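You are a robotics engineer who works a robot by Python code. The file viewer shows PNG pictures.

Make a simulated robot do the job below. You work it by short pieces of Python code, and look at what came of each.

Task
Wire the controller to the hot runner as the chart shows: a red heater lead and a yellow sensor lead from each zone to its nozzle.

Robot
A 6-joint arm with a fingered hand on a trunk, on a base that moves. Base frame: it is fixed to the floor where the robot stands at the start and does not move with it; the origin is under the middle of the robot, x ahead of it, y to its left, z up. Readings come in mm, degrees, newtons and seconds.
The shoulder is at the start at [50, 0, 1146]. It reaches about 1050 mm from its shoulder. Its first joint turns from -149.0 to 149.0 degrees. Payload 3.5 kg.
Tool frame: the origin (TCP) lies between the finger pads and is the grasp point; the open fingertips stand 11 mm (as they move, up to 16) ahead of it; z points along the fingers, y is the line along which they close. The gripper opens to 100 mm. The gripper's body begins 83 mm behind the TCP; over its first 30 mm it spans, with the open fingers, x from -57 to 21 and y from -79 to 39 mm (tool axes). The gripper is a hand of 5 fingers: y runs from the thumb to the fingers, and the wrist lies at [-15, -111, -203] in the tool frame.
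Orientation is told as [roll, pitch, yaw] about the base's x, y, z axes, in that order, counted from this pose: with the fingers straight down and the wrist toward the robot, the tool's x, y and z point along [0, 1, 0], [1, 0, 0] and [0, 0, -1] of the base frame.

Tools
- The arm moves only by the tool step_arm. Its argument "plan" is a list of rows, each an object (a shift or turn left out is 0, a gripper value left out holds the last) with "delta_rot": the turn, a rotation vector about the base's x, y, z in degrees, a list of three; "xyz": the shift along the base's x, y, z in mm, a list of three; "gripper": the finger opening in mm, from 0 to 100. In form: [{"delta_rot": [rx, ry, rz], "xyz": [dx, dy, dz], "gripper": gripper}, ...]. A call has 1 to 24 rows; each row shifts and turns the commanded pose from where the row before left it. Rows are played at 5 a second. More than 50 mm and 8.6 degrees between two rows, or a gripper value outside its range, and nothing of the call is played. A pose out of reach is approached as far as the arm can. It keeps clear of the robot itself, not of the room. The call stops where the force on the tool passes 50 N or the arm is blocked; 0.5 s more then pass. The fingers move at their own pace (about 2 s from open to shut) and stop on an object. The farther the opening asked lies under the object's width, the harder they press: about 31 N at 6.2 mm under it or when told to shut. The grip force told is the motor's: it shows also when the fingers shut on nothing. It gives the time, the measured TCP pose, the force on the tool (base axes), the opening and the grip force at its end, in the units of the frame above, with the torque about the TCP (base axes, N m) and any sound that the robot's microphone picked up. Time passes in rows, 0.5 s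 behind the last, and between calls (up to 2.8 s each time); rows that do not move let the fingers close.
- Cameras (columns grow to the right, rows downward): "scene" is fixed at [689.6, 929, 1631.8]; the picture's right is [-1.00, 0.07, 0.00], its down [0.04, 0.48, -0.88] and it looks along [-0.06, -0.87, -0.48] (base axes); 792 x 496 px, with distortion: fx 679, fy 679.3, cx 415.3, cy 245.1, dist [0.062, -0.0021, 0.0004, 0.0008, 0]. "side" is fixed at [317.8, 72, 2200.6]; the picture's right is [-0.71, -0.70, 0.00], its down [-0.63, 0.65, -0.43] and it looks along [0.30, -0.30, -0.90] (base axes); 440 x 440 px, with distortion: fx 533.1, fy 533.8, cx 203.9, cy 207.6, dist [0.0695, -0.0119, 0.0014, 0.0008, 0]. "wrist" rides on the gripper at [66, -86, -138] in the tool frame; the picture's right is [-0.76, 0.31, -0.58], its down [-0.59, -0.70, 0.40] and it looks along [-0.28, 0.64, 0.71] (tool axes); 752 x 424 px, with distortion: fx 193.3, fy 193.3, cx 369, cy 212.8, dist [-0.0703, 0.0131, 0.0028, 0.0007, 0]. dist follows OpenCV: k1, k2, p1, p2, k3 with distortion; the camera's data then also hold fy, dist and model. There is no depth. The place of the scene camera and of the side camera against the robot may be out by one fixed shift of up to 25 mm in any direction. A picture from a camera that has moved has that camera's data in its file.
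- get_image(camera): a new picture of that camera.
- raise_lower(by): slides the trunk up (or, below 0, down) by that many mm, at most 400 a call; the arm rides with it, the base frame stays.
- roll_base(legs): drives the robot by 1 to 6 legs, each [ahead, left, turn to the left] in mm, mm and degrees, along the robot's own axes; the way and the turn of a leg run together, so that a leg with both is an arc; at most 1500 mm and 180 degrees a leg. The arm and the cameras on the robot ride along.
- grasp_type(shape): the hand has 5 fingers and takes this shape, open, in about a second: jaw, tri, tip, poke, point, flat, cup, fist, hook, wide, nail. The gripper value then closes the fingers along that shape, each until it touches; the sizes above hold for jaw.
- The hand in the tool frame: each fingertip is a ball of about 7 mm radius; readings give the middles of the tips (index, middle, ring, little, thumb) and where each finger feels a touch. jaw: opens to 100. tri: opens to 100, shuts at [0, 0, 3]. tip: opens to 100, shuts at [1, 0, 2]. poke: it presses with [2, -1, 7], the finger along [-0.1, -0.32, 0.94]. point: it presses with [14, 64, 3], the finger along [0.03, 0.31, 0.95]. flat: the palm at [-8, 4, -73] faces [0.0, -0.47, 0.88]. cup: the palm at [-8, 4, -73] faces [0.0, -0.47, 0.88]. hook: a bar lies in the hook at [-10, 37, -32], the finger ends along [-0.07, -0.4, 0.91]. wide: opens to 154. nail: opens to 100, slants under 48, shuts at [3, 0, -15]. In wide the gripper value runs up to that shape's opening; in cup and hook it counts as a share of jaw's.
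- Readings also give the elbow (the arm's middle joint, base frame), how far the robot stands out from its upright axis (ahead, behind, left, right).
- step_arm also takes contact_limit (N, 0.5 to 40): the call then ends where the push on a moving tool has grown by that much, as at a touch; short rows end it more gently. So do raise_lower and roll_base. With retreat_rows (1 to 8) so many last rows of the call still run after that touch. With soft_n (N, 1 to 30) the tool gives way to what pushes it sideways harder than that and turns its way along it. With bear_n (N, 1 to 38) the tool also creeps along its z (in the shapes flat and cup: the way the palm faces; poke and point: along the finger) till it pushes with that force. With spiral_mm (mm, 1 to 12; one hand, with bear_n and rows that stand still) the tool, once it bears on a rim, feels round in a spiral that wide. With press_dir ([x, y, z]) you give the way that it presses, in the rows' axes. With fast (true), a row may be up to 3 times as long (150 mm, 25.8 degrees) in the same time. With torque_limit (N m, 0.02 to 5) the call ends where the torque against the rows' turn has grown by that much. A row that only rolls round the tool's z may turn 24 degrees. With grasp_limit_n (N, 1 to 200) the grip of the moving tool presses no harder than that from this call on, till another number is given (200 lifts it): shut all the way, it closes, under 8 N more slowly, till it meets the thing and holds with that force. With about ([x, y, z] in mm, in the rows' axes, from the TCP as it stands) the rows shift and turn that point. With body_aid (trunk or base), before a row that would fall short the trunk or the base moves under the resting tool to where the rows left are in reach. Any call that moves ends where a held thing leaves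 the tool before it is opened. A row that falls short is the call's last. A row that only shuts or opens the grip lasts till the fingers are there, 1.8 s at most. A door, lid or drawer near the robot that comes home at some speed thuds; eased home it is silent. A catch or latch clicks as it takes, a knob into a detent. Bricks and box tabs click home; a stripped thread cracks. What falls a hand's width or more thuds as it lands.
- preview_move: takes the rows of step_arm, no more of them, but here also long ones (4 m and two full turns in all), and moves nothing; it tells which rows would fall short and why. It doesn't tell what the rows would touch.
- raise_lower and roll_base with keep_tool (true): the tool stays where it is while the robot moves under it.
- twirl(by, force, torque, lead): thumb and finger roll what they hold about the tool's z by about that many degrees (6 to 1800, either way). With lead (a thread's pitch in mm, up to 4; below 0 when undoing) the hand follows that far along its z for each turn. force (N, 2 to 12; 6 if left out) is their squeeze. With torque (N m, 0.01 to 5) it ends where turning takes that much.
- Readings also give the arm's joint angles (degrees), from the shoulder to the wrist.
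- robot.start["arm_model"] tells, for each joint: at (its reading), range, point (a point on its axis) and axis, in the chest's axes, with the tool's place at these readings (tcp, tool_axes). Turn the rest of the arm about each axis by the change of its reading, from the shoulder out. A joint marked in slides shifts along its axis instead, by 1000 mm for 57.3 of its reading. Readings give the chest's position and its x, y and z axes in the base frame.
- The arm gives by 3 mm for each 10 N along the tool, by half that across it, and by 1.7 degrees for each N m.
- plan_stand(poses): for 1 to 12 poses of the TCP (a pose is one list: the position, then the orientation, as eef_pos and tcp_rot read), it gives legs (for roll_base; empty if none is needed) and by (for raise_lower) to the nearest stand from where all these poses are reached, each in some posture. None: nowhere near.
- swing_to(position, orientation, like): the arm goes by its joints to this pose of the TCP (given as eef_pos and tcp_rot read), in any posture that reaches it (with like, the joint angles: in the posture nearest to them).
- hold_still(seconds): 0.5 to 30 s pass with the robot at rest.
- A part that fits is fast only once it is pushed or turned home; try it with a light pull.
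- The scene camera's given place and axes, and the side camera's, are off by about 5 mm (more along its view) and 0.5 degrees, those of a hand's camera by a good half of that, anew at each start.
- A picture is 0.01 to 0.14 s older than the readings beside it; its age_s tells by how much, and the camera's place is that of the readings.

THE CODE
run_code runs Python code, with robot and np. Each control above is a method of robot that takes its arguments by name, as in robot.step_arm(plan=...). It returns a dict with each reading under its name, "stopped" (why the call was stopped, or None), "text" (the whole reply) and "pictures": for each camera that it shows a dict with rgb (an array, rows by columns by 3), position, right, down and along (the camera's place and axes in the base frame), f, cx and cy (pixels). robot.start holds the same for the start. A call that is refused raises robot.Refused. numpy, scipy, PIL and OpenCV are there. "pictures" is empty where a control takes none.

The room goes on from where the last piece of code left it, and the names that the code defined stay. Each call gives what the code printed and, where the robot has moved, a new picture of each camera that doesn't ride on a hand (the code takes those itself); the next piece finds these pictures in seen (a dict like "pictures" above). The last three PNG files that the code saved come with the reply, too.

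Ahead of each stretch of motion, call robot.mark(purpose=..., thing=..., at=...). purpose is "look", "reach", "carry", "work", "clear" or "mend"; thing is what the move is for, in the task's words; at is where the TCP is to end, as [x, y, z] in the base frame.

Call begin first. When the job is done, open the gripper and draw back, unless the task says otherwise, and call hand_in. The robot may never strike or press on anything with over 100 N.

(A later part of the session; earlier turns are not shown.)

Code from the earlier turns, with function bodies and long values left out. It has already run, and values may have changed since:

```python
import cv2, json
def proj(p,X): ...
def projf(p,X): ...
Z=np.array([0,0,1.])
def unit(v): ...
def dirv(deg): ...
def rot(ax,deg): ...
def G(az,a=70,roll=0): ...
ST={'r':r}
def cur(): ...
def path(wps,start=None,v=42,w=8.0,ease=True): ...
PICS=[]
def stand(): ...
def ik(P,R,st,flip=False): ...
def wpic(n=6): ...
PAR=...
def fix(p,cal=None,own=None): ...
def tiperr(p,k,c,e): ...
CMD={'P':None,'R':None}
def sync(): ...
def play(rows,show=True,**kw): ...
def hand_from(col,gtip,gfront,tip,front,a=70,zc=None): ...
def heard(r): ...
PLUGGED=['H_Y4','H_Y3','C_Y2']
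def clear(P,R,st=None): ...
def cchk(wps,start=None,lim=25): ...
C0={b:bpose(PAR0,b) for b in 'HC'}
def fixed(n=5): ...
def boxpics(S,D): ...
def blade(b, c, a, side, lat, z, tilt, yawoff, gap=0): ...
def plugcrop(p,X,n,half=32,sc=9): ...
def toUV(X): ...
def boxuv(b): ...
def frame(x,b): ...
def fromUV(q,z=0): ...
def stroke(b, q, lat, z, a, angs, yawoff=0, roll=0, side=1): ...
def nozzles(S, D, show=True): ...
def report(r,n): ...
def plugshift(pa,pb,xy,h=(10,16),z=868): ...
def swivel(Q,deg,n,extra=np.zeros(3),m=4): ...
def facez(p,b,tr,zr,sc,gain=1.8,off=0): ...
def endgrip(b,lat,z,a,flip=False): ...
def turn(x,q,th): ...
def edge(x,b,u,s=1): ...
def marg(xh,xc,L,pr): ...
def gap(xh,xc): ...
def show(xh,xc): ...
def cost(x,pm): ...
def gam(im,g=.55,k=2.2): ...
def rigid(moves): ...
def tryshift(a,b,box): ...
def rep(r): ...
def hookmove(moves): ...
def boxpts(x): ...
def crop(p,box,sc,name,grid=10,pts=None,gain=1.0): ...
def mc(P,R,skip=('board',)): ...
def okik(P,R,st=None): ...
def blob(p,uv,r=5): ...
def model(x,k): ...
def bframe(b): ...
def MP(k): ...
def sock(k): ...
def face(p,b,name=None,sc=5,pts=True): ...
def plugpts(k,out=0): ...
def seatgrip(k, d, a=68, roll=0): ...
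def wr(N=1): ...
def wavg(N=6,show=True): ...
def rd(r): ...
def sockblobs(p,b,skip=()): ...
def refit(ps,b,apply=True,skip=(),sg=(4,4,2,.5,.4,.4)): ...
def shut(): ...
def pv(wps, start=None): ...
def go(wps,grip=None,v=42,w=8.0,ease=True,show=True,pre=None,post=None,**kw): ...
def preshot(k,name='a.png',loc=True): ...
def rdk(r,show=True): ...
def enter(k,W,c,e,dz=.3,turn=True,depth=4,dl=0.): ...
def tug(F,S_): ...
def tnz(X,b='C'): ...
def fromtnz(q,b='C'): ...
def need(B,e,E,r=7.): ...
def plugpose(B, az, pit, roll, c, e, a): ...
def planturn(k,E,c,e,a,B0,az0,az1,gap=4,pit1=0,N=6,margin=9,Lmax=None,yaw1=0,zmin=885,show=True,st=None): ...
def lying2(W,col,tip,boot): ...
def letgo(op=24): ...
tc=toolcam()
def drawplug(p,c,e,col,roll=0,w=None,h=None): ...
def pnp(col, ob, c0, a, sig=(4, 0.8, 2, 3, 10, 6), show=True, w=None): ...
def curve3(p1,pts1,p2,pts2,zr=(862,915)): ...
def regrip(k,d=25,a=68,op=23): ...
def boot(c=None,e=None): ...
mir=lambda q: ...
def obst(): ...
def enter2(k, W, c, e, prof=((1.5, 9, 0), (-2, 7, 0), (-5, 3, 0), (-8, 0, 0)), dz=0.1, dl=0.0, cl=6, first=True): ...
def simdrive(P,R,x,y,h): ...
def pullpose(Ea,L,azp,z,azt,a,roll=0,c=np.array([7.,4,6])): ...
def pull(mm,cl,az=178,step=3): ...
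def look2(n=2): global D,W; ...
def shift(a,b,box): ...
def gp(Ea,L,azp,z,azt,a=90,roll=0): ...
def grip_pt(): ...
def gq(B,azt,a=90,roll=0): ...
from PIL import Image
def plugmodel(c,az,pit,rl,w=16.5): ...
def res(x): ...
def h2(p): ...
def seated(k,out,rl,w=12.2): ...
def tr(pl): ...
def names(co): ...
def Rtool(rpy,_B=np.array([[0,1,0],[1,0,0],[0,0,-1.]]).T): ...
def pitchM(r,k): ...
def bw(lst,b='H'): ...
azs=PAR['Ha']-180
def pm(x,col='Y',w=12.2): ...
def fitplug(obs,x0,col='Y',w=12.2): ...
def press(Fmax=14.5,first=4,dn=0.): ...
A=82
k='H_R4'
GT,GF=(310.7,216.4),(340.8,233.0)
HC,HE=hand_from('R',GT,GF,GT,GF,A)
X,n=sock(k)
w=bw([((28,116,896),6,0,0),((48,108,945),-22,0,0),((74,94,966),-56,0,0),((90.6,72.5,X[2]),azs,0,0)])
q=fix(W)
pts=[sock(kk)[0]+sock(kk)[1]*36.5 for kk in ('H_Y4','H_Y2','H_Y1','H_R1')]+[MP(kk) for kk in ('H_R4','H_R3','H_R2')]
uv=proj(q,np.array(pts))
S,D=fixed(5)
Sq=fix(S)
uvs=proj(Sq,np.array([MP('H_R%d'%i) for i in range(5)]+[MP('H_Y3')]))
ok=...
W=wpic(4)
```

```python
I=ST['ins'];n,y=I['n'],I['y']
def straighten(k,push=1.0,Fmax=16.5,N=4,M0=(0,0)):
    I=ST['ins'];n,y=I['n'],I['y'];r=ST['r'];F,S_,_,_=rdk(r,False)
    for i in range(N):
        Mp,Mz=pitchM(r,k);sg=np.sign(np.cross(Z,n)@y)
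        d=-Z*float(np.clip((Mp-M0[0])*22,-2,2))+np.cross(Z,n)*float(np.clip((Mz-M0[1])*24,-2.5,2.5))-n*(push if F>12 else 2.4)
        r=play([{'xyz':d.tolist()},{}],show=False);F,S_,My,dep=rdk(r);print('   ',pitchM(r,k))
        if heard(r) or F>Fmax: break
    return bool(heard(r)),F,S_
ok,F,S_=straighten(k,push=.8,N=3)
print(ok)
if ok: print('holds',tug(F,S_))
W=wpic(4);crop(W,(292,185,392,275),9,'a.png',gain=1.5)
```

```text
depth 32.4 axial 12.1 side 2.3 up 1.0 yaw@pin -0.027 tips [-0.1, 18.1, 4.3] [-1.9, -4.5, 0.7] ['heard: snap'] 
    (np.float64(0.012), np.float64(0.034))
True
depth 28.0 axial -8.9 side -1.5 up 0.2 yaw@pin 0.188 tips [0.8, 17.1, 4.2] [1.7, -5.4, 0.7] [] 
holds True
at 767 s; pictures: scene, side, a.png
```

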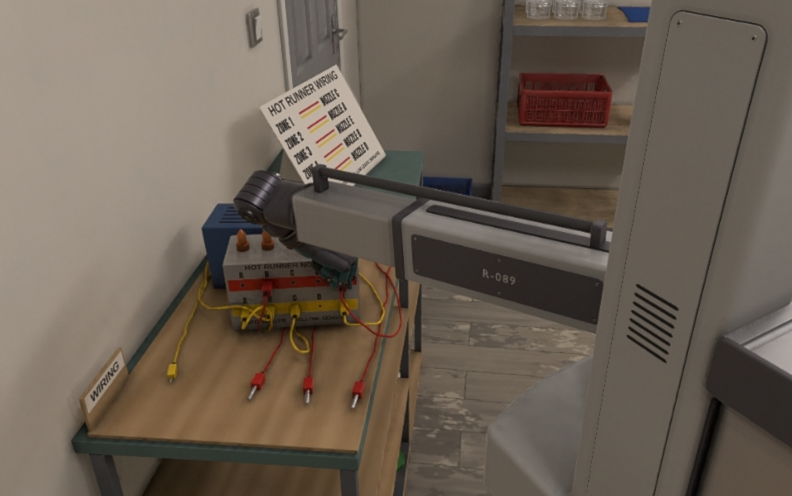

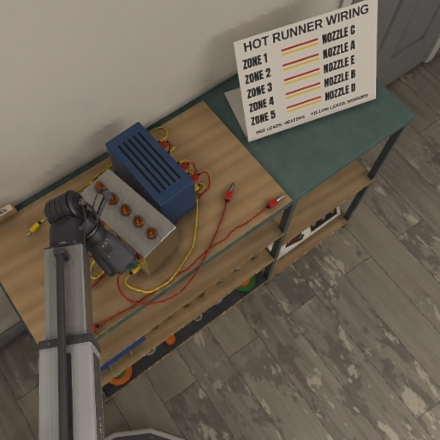

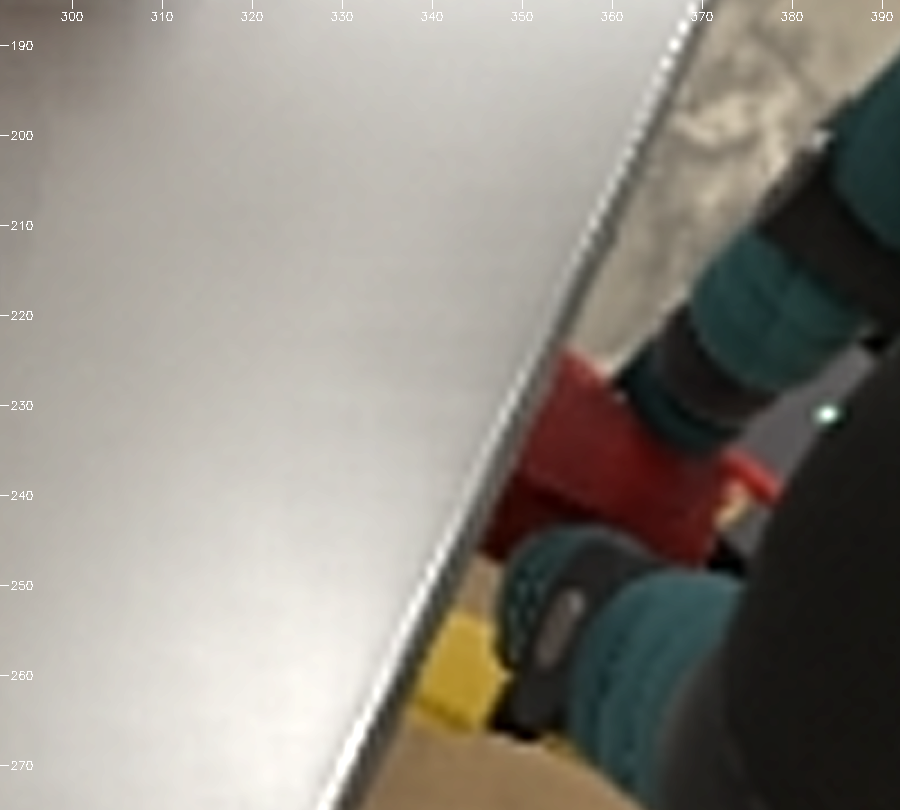

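```python
Wr=[p for p in PICS if abs(p['P'][2]-897.0)<.3][-1]
C,az=lying2(Wr,'R',(223.5,276),(293.5,228))
A=76;Rk=G(az,A);Pk=C-dirv(az)*25-Rk@np.array([.4,0,3.]);Pk[2]=871.3;Ph=Pk+Z*22
P,R=cur();n=sock('H_R4')[1];PLUGGED.append('H_R4')
w=[(P-R[:,2]*25+n*8,G(-84,78)),(np.array([785,-85,992.]),G(-52,78)),(np.array([845,-45,965.]),G(0,78)),(np.array([872,-22,925.]),G(48,77)),(Ph,Rk)]
ok=cchk(w,start=(P,R));okp=pv(w);print(okp,ik(Pk,Rk,stand()).round())
S1,D1=fixed(6)
if ok and okp[0]:
    robot.mark(purpose='clear',thing='red heater plug in E',at=w[0][0].tolist())
    letgo(27)
    robot.mark(purpose='reach',thing='red heater lead of zone 2, behind its plug',at=Pk.tolist())
    rows,_,_=path(w,(CMD['P'],CMD['R']),34,8);rows[8]['gripper']=15
    r=play(rows)
    W=wpic(5);q=fix(W);e_=dirv(az)
    crop(W,(260,190,410,310),7,'a.png',gain=1.5,pts=proj(q,[C+e_*44,C+e_*14,C-e_*22.5]));print(r['fingertips'])
    Image.fromarray(np.clip(W['rgb']*1.5,0,255).astype('uint8')).resize((1504,848),Image.LANCZOS).save('c.png')
```

```text
plug [880.3  10.4 868.5] az 80.2 len 65.3 boot [-50. 134. 868.]
rows 23 ok min [ -35.3   78.   501.3  -38.7 -110.9  -41.1] max [-21.1  88.4 646.3  35.3 -42.2 141.3]
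clearance {'H': (12, 'pip', 0), 'H_R4': (15, 'thumb', 0), 'H_R1': (10, 'kn', 20), 'H_Y1': (25, 'pip', 22)}
(True, 'every row is in reach') [-21.  76. 570.  36. -54. -43.]
t 773.1 pos [876.5, -15.7, 891.8] rpy [13.9, -0.1, -9.7] F [-0.1, -0.8, -0.3] w 14.0 0.0 q [-20.8, 78.0, 0.0, 5.0, 35.5, -55.5, -41.3]  
    joints allow a turn about the tool's z of: [160.0, -110.0] | stops so far: 1, the hardest at 51 N
[[0.8, 15.5, 3.2], [-8.5, -11.6, -31.9], [-24.1, -16.6, -40.8], [-33.1, -15.8, -49.0], [0.3, -15.6, 3.2]]
at 773 s; pictures: scene, side, a.png, c.png
```

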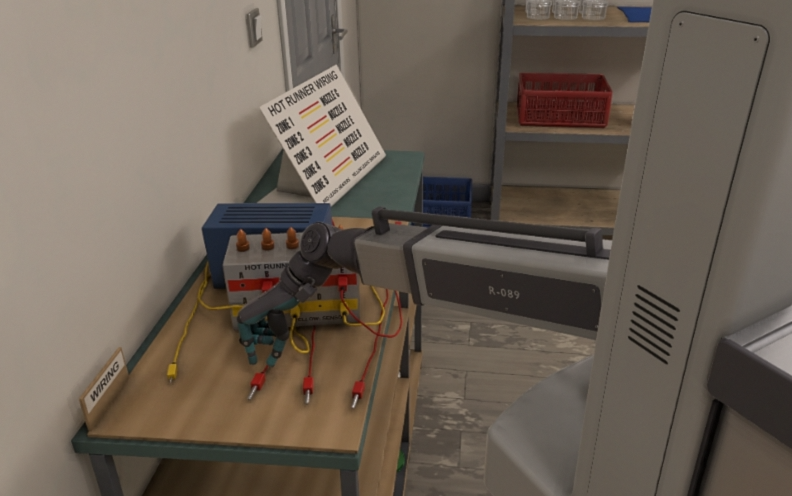

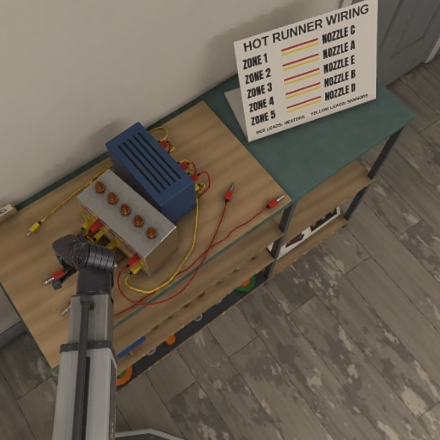

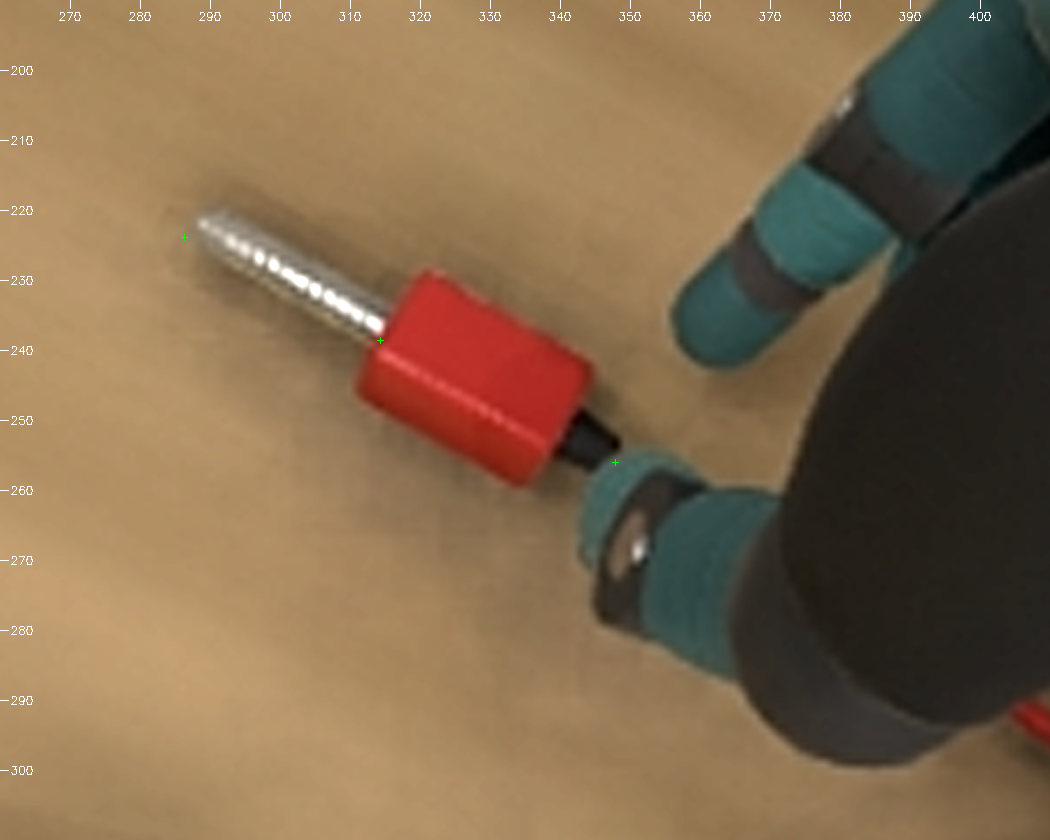

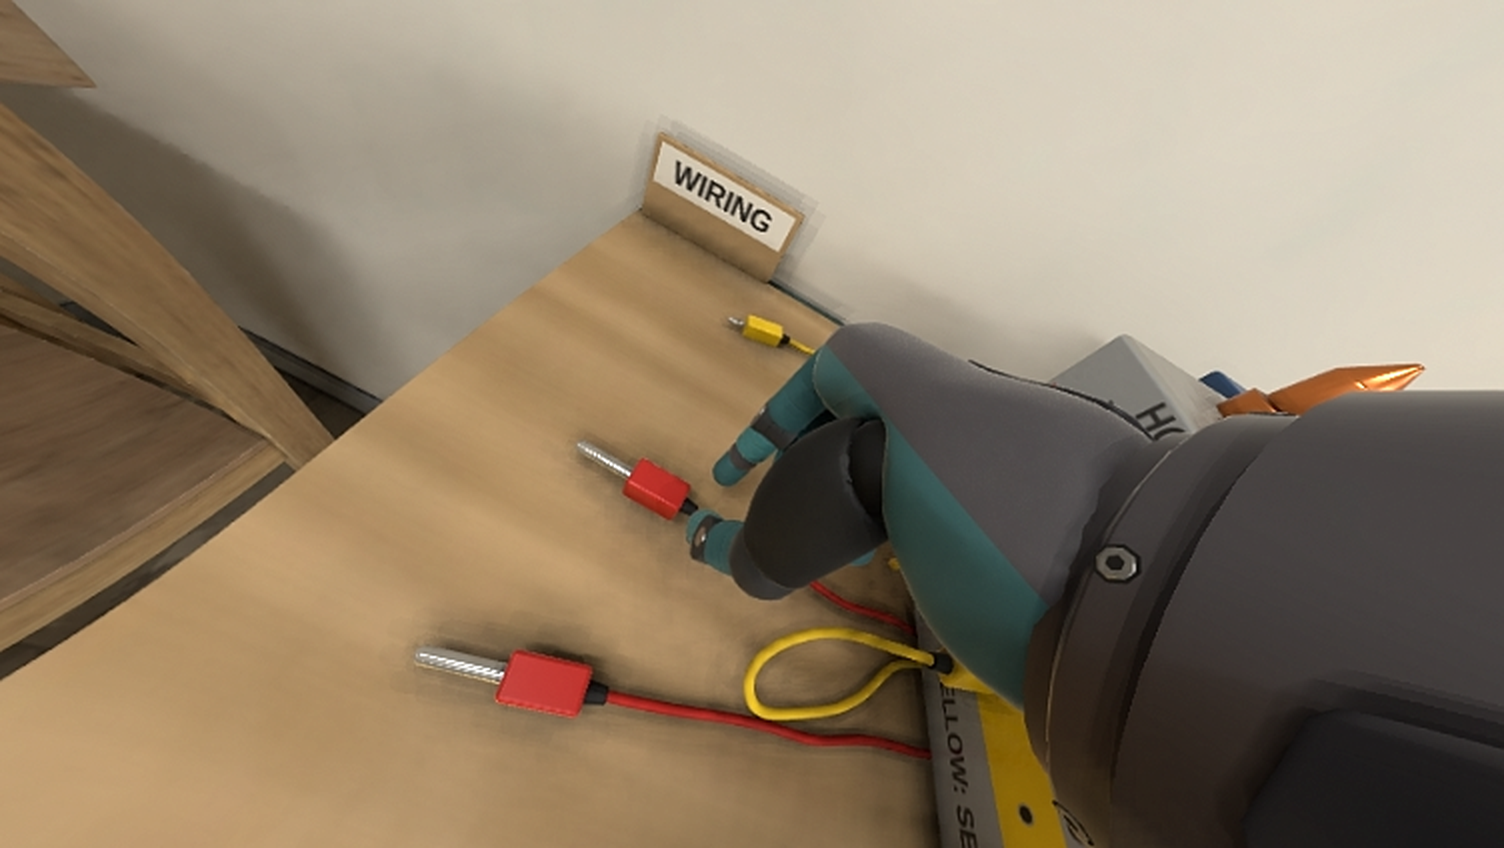

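```python
C,az=lying2(W,'R',(288,220.8),(348,256));C2r=C.copy()
Rk=G(az,A);Pk=C-dirv(az)*24.5-Rk@np.array([.5,0,3.]);Pk[2]=871.0
sync();cchk([(Pk,Rk)])
r=go([(Pk+Z*8,Rk),(Pk,Rk)],v=8,ease=False)
r=play([{'gripper':3}]);print(r['fingertips'])
W=wpic(4);crop(W,(280,190,400,290),9,'a.png',gain=1.5)
```

```text
plug [881.6  10.3 868.5] az 77.2 len 67.2 boot [-50. 133. 868.]
rows 1 ok min [-21.4  75.7 565.   35.1 -55.2 -41.4] max [-21.   77.9 566.7  35.5 -51.5 -39.4]
clearance {'H_Y1': (16, 'kn', 1), 'H_R1': (13, 'kn', 0), 'board': (15, 'thumb', 1)}
t 774.1 pos [876.5, -14.6, 871.9] rpy [13.8, 0.0, -13.0] F [0.8, -0.2, 0.8] w 14.0 0.0 q [-21.3, 75.9, 0.0, 4.9, 35.0, -51.7, -39.2]  
    joints allow a turn about the tool's z of: [160.0, -120.0] | stops so far: 1, the hardest at 51 N
t 775.4 pos [876.4, -14.9, 872.4] rpy [13.8, 0.0, -13.0] F [0.2, -1.0, 0.9] w 0.2 4.6 q [-21.3, 75.9, 0.0, 4.9, 34.9, -51.8, -39.2]  
    mean force: [0.02, -0.38, 0.52] | touch: [[4.0, 1.1, 5.5], -, -, -, [4.4, -2.9, 5.4]] | joints allow a turn about the tool's z of: [160.0, -120.0] | stops so far: 1, the hardest at 51 N
[[1.7, 4.7, 1.4], [-8.3, -11.5, -35.2], [-22.9, -17.9, -44.7], [-33.3, -15.7, -52.2], [1.3, -7.1, 1.4]]
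at 775 s; pictures: scene, side, a.png
```

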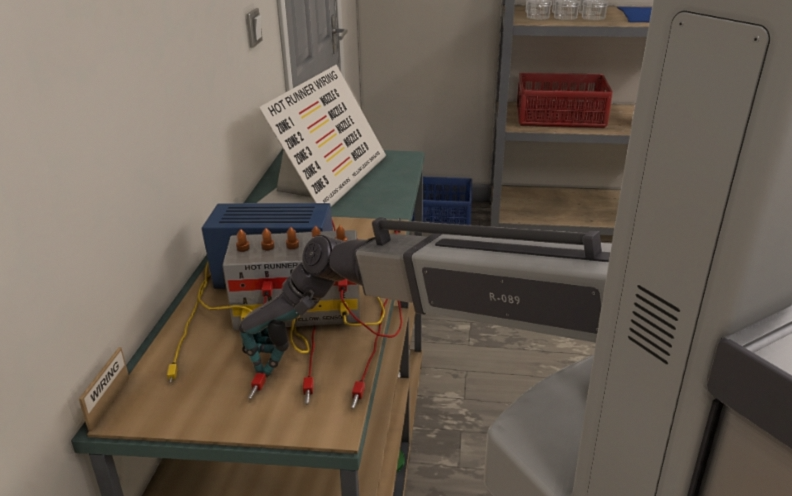

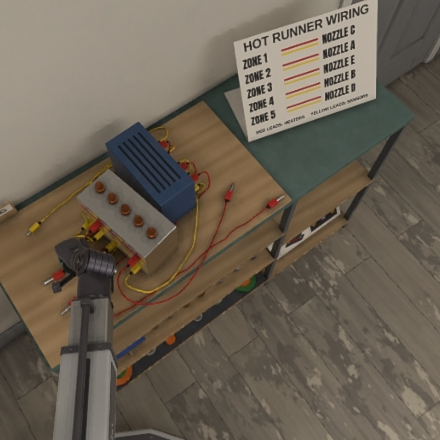

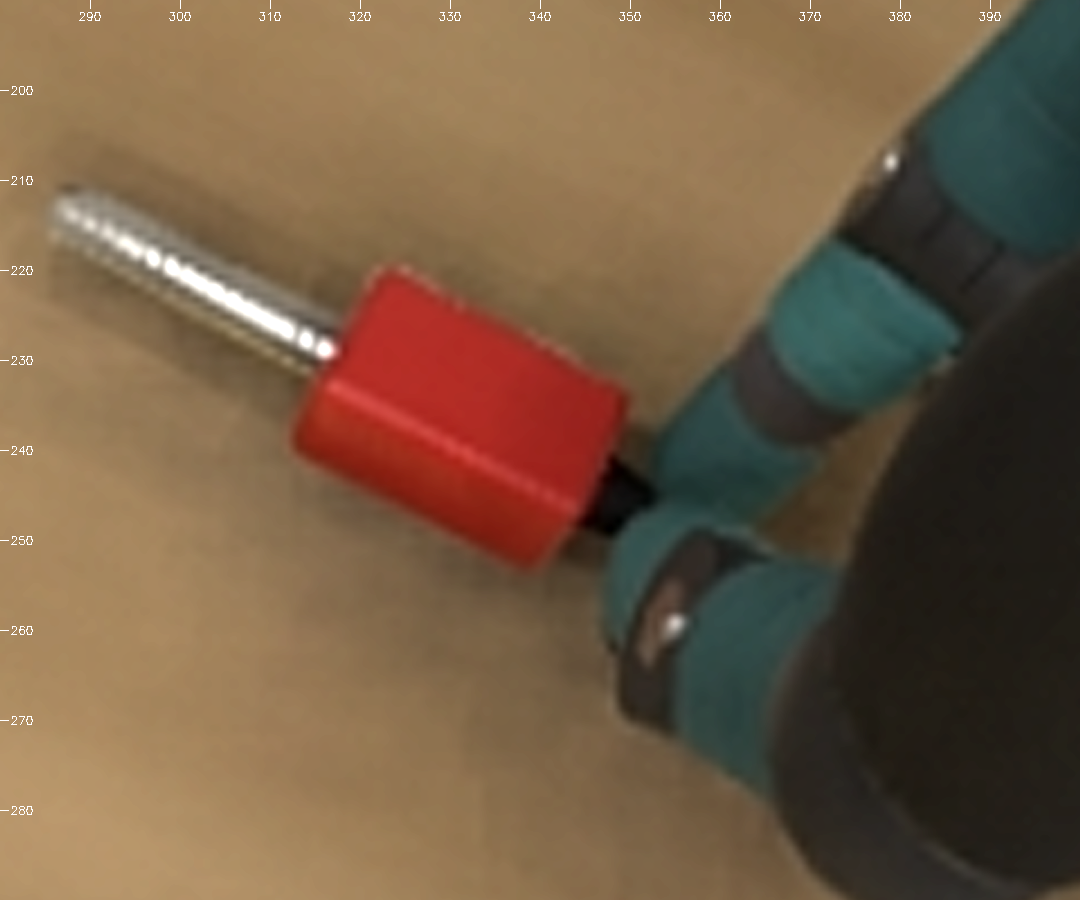

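```python
d_=dirv(az);Pstart=cur()[0].copy()
robot.mark(purpose='work',thing='red heater lead of zone 2: draw its slack through under the boxes',at=(Pstart+d_*24).tolist())
r=play([{'xyz':(d_*2.5-Z*1.3).tolist()}]+[{'xyz':(d_*3.2).tolist()}]*5,contact_limit=24)
print('moved',(cur()[0]-Pstart)@d_,'F along',np.array(r['force'])@d_,r['fingertips'][0],r['fingertips'][4])
W=wpic(4);crop(W,(280,190,400,290),9,'a.png',gain=1.5)
S,D=fixed(6)
Image.fromarray(np.hstack([crop(D1,(130,130,230,230),6.5,None,gain=1.3),crop(D,(130,130,230,230),6.5,None,gain=1.3)])).save('b.png')
```

```text
t 777.1 pos [878.0, -2.4, 873.6] rpy [13.5, -0.1, -13.2] F [-2.7, -15.8, 4.3] w 0.2 1.0 q [-22.6, 75.8, 0.0, 4.4, 34.2, -50.6, -37.9]  
    touch: [[4.1, 6.3, 2.8], -, -, -, [1.5, -5.9, 4.8]] | joints allow a turn about the tool's z of: [160.0, -120.0] | stops so far: 1, the hardest at 51 N
moved 12.54337799797597 F along -16.005205480845024 [2.3, 6.8, 2.1] [-1.9, -9.2, 3.3]
at 777 s; pictures: scene, side, a.png, b.png
```

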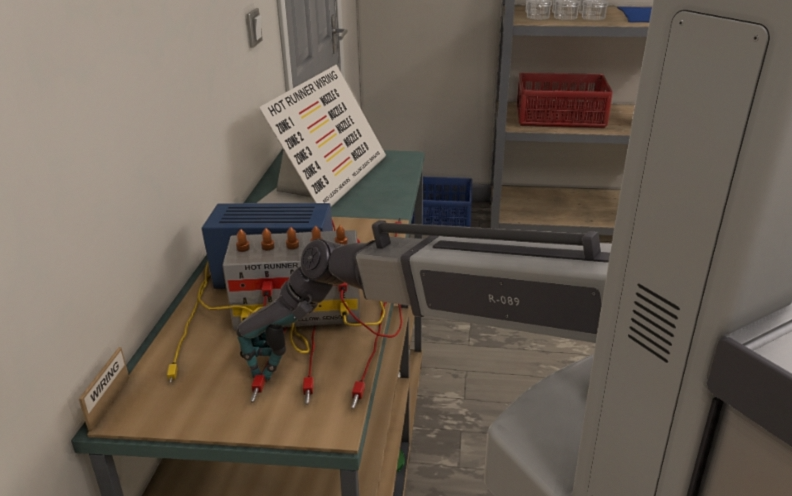

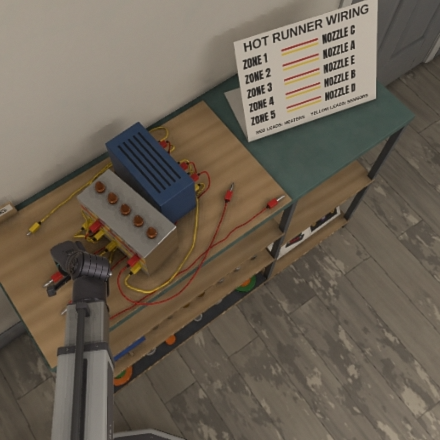

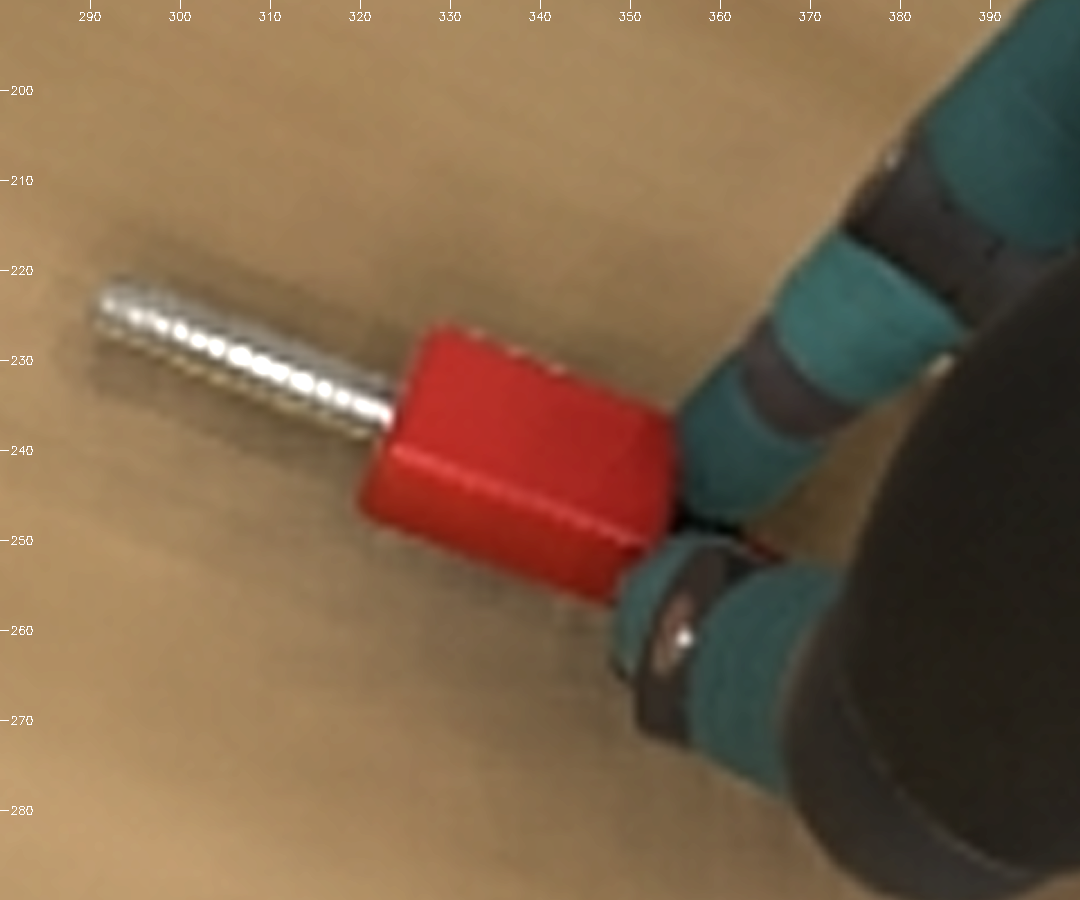

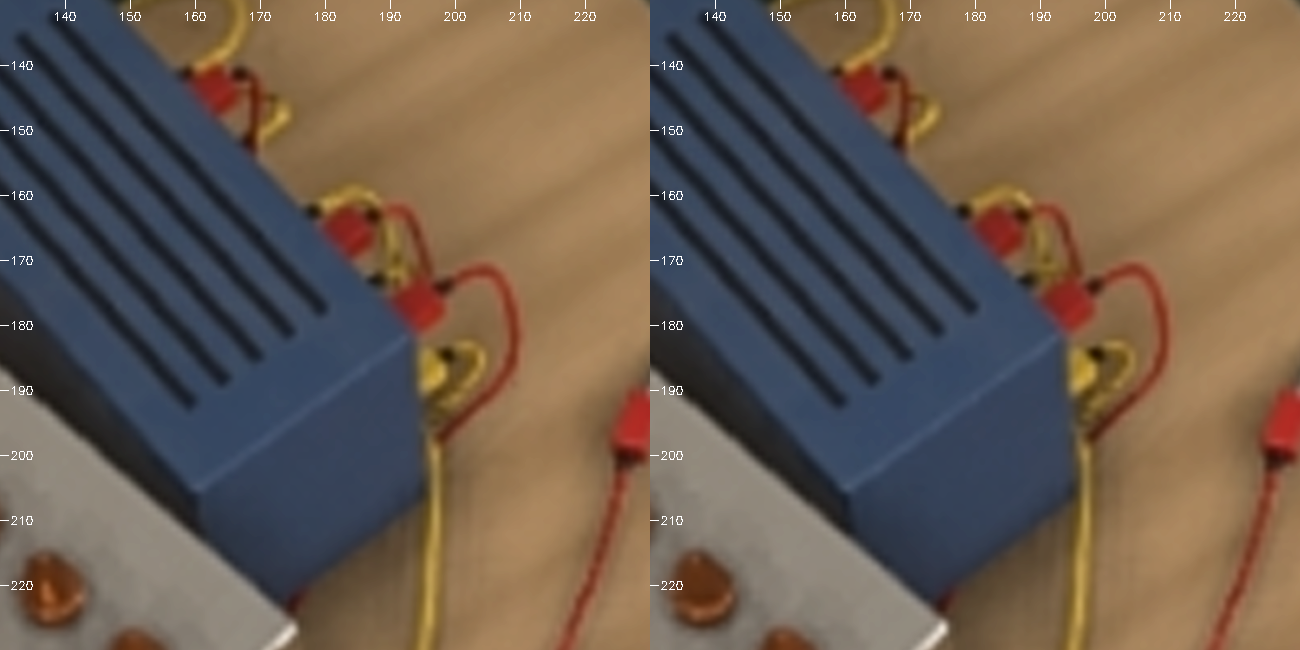

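```python
def shf(p,p0,box,up=8):
    a=cv2.cvtColor(p0['rgb'].astype(np.uint8),cv2.COLOR_RGB2GRAY).astype(np.float32);b=cv2.cvtColor(p['rgb'].astype(np.uint8),cv2.COLOR_RGB2GRAY).astype(np.float32)
    x0,y0,x1,y1=box;M=np.eye(2,3,dtype=np.float32);M[0,2]=x0;M[1,2]=y0
    cc,M=cv2.findTransformECC(a[y0:y1,x0:x1],b,M,cv2.MOTION_TRANSLATION,(3,100,1e-5),None,1);return np.round([M[0,2]-x0,M[1,2]-y0,cc],2).tolist()
print('HR nozzles',shf(D,D1,(92,178,160,240)),'controller',shf(D,D1,(112,128,182,196)),'R2 loop',shf(D,D1,(188,157,200,172)))
C,az_=lying2(W,'R',(290,222.7),(362,250.5));print('plug moved',(C-C2r)@d_)
```

```text
HR nozzles [0.03, 0.06, 0.87] controller [0.0, -0.05, 1.0] R2 loop [-0.09, 0.0, 0.98]
plug [881.2  15.6 868.5] az 84.5 len 66.9 boot [-53. 138. 868.]
plug moved 5.0139438199518604
at 777 s; pictures: none, as the robot has not moved
```

```python
r=play([{'xyz':(d_*3-Z*.2).tolist()}]*4,contact_limit=10)
print('moved',(cur()[0]-Pstart)@d_,'F along',np.array(r['force'])@d_,r['fingertips'][0],r['fingertips'][4])
W=wpic(4);crop(W,(280,190,400,290),9,'a.png',gain=1.5)
S,D=fixed(6)
Image.fromarray(np.hstack([crop(D1,(130,130,230,230),6.5,None,gain=1.3),crop(D,(130,130,230,230),6.5,None,gain=1.3)])).save('b.png')
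print('HR',shf(D,D1,(118,200,178,258)),'controller',shf(D,D1,(112,128,182,196)),'R2 loop',shf(D,D1,(188,157,200,172)))
```

```text
t 778.6 pos [880.2, -2.2, 873.6] rpy [13.2, -0.3, -13.4] F [-2.3, -14.7, 2.3] w 0.2 0.8 q [-22.8, 75.8, 0.0, 4.3, 33.8, -49.9, -37.4] STOP: stopped in row 4: the force on the tool changed by as much as was asked; the commanded pose now lies on the row's line, as far along as the tool got
    touch: [[4.6, 5.5, 2.6], -, -, -, [2.1, -8.3, 4.1]] | joints allow a turn about the tool's z of: [160.0, -120.0] | stops so far: 1, the hardest at 51 N | stopped in row 4: the force on the tool changed by as much as was asked; the commanded pose now lies on the row's line, as far along as the tool got
moved 13.226623556255815 F along -14.843865520429627 [2.0, 8.3, 1.5] [-2.9, -9.0, 2.3]
HR [0.06, -0.02, 0.94] controller [0.01, -0.04, 1.0] R2 loop [-0.12, 0.02, 0.96]
at 779 s; pictures: scene, side, a.png, b.png
```

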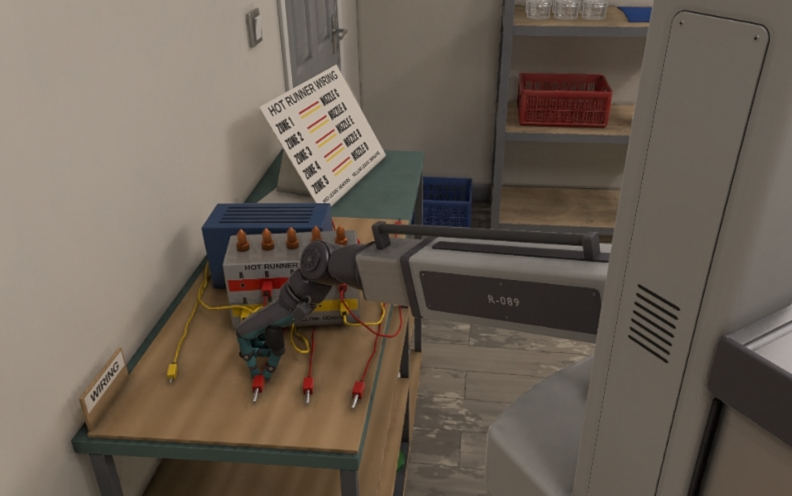

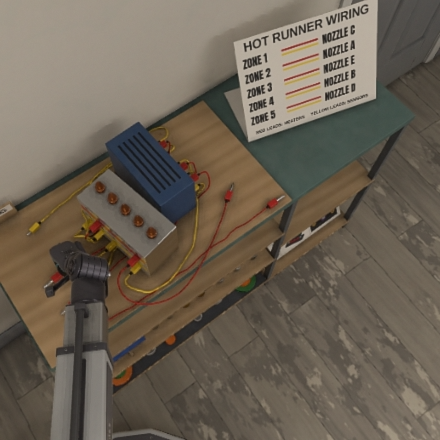

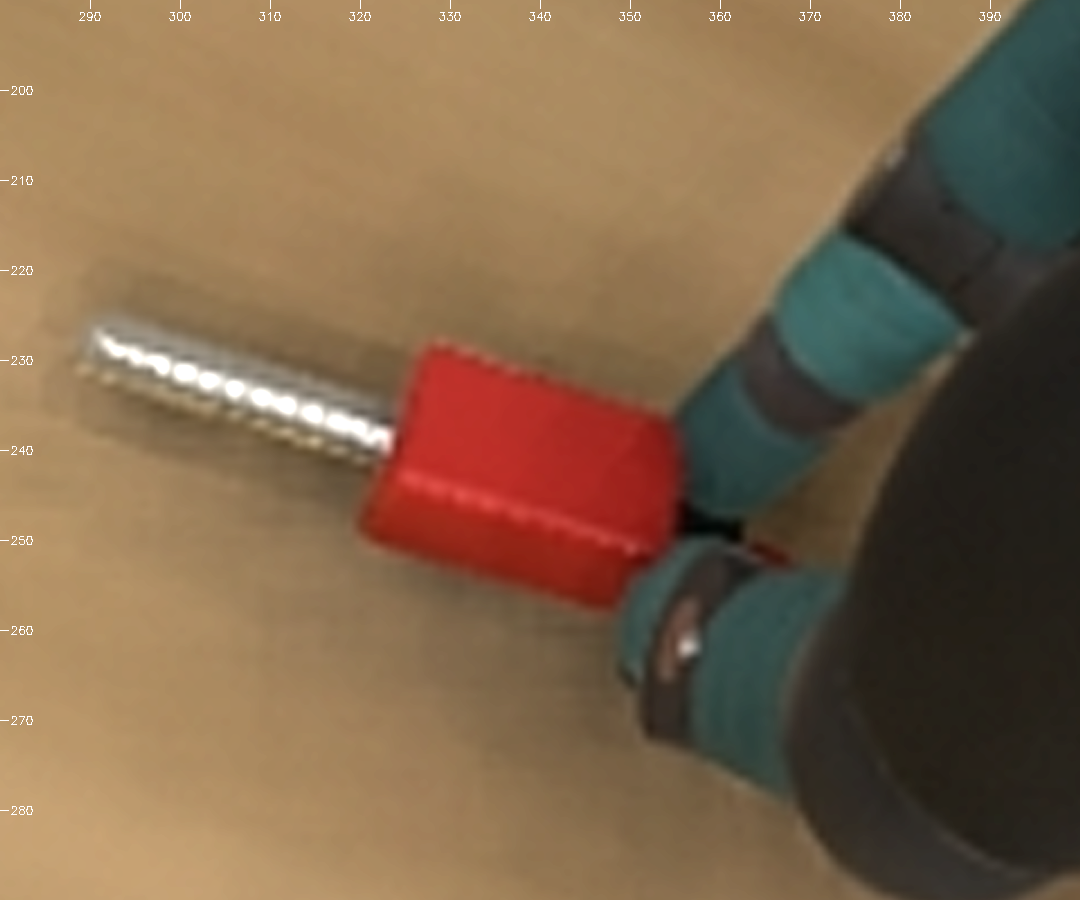

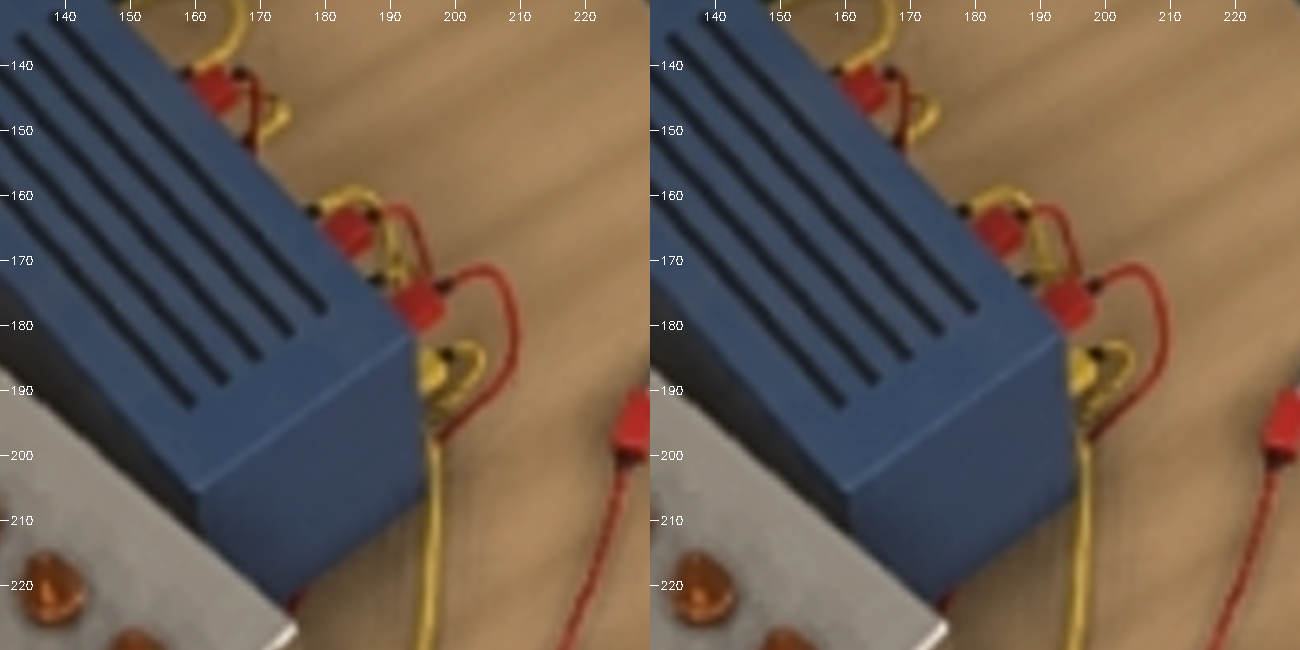

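```python
print(C0)
E=fromtnz((-22,0,0),'H')
def swing(dth,dr,nrow,cl=None):
    P0_,R0_=CMD['P'].copy(),CMD['R'].copy();v=P0_-E;v[2]=0;rows=[];Pp=P0_
    for i in range(1,nrow+1):
        s=i/nrow;Pn=E+rot(Z,-dth*s)@(v+unit(v)*dr*s);Pn[2]=P0_[2];rows.append({'xyz':(Pn-Pp).tolist(),'delta_rot':[0,0,-dth/nrow]});Pp=Pn
    r=play(rows,show=False,**({'contact_limit':cl} if cl else {}));P,R=cur();v=P-E;v[2]=0
    print('r %.1f theta %.1f F radial %.1f'%(np.linalg.norm(v),PAR['Ha']-np.degrees(np.arctan2(v[1],v[0])),np.array(r['force'])@unit(v)),r['force'],r['fingertips'][0],r['fingertips'][4],r['stopped'] or '')
    return r
for th in (15,32):
    Pn=E+rot(Z,-th)@(cur()[0]-E);Rn=rot(Z,-th)@cur()[1];print(ik(Pn,Rn,stand()).round(),{kk:(round(v[0]),v[1]) for kk,v in clear(Pn,Rn).items() if v[0]<25})
r=swing(16,1.5,6)
W=wpic(4);crop(W,(280,190,400,290),7,'a.png',gain=1.5)
S,D=fixed(4);crop(S,(200,290,330,410),7,'b.png',gain=1.5)
```

```text
{'H': (array([ 835.4, -189.6,    0. ]), np.float64(90.51262680730333)), 'C': (array([ 870.5, -367.3,    0. ]), np.float64(-114.55846383388872))}
[-27.  76. 569.  22. -41. -14.] {'H_Y0': (19, 'kn'), 'H_R1': (22, 'palm'), 'board': (18, 'thumb')}
[-30.  77. 595.   3. -38.  16.] {'H_Y0': (2, 'pip'), 'H_R1': (18, 'palm'), 'board': (18, 'thumb')}
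r 147.4 theta 27.7 F radial -15.5 [-8.6, -13.1, 2.8] [1.5, 5.7, 1.7] [-5.4, -10.1, 2.4]
at 780 s; pictures: scene, side, a.png, b.png
```

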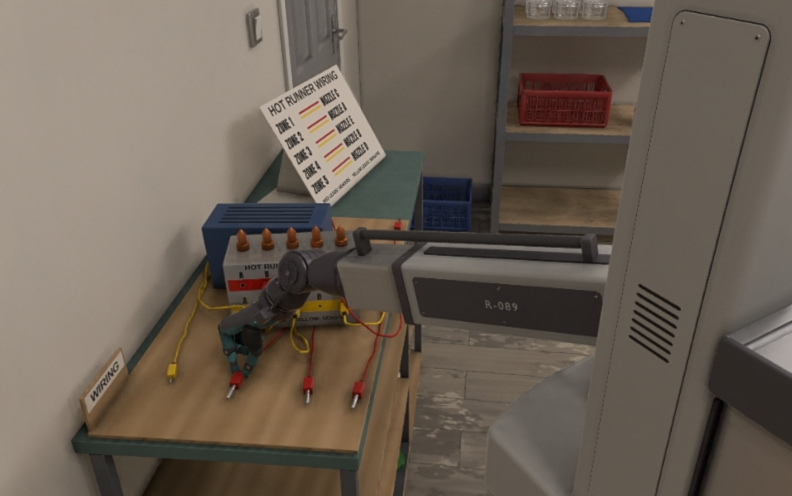

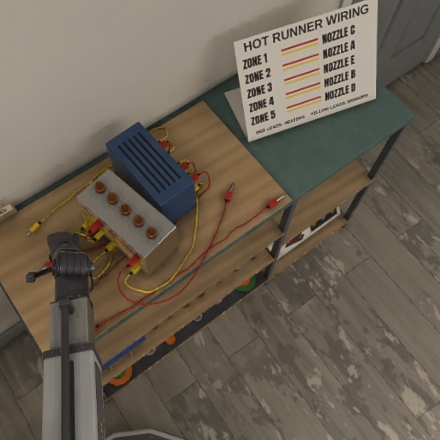

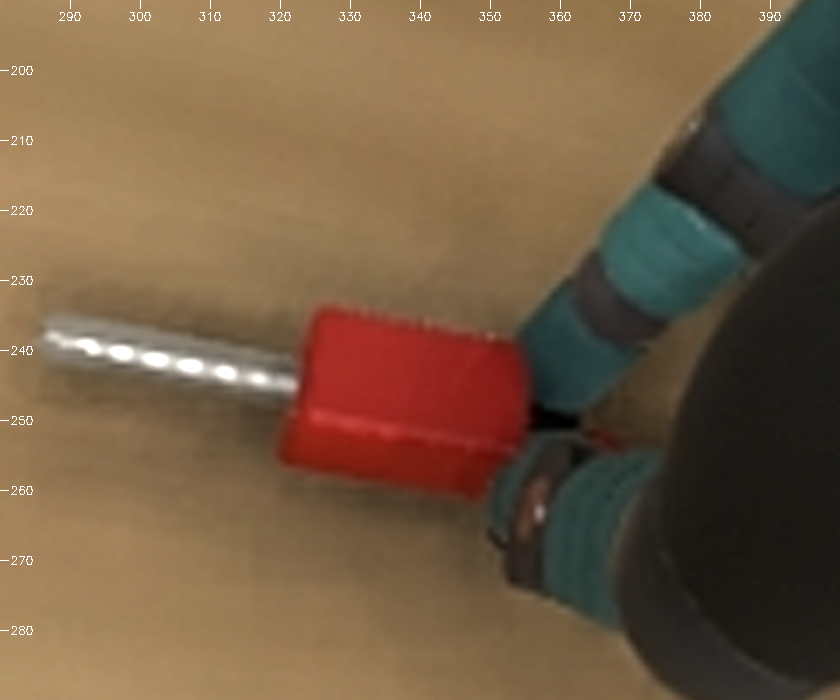

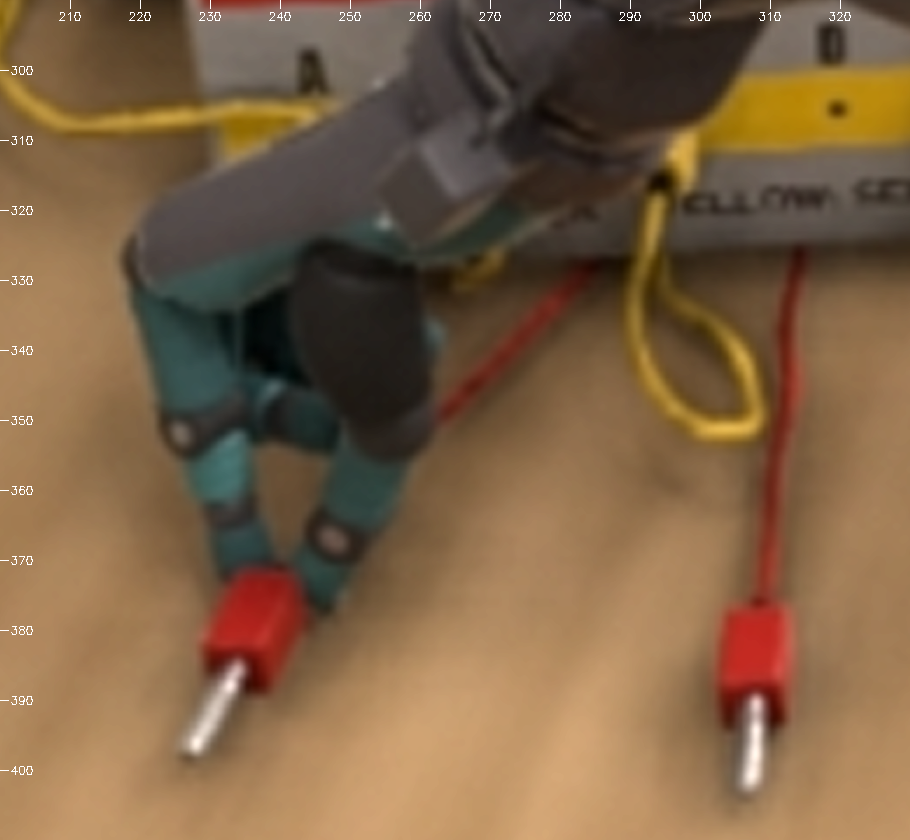

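```python
P,R=cur();v=P-E;v[2]=0;v=unit(v)
r=play([{'xyz':(-v*4.5).tolist()},{'xyz':(-v*4.5+Z*1).tolist()},{'gripper':27}]);sync()
W=wpic(4);crop(W,(270,190,400,290),8,'a.png',gain=1.5);print(r['fingertips'])
```

```text
t 782.6 pos [915.0, -17.1, 871.5] rpy [13.6, 0.1, -29.2] F [-0.6, -0.6, 0.9] w 29.6 0.0 q [-26.1, 76.1, 0.0, 5.2, 22.7, -41.9, -14.2]  
    joints allow a turn about the tool's z of: [160.0, -140.0] | stops so far: 1, the hardest at 51 N
[[0.1, 19.8, 4.4], [-7.3, -10.8, -33.5], [-23.7, -17.4, -39.7], [-33.5, -15.0, -47.9], [-0.2, -20.7, 2.4]]
at 783 s; pictures: scene, side, a.png
```

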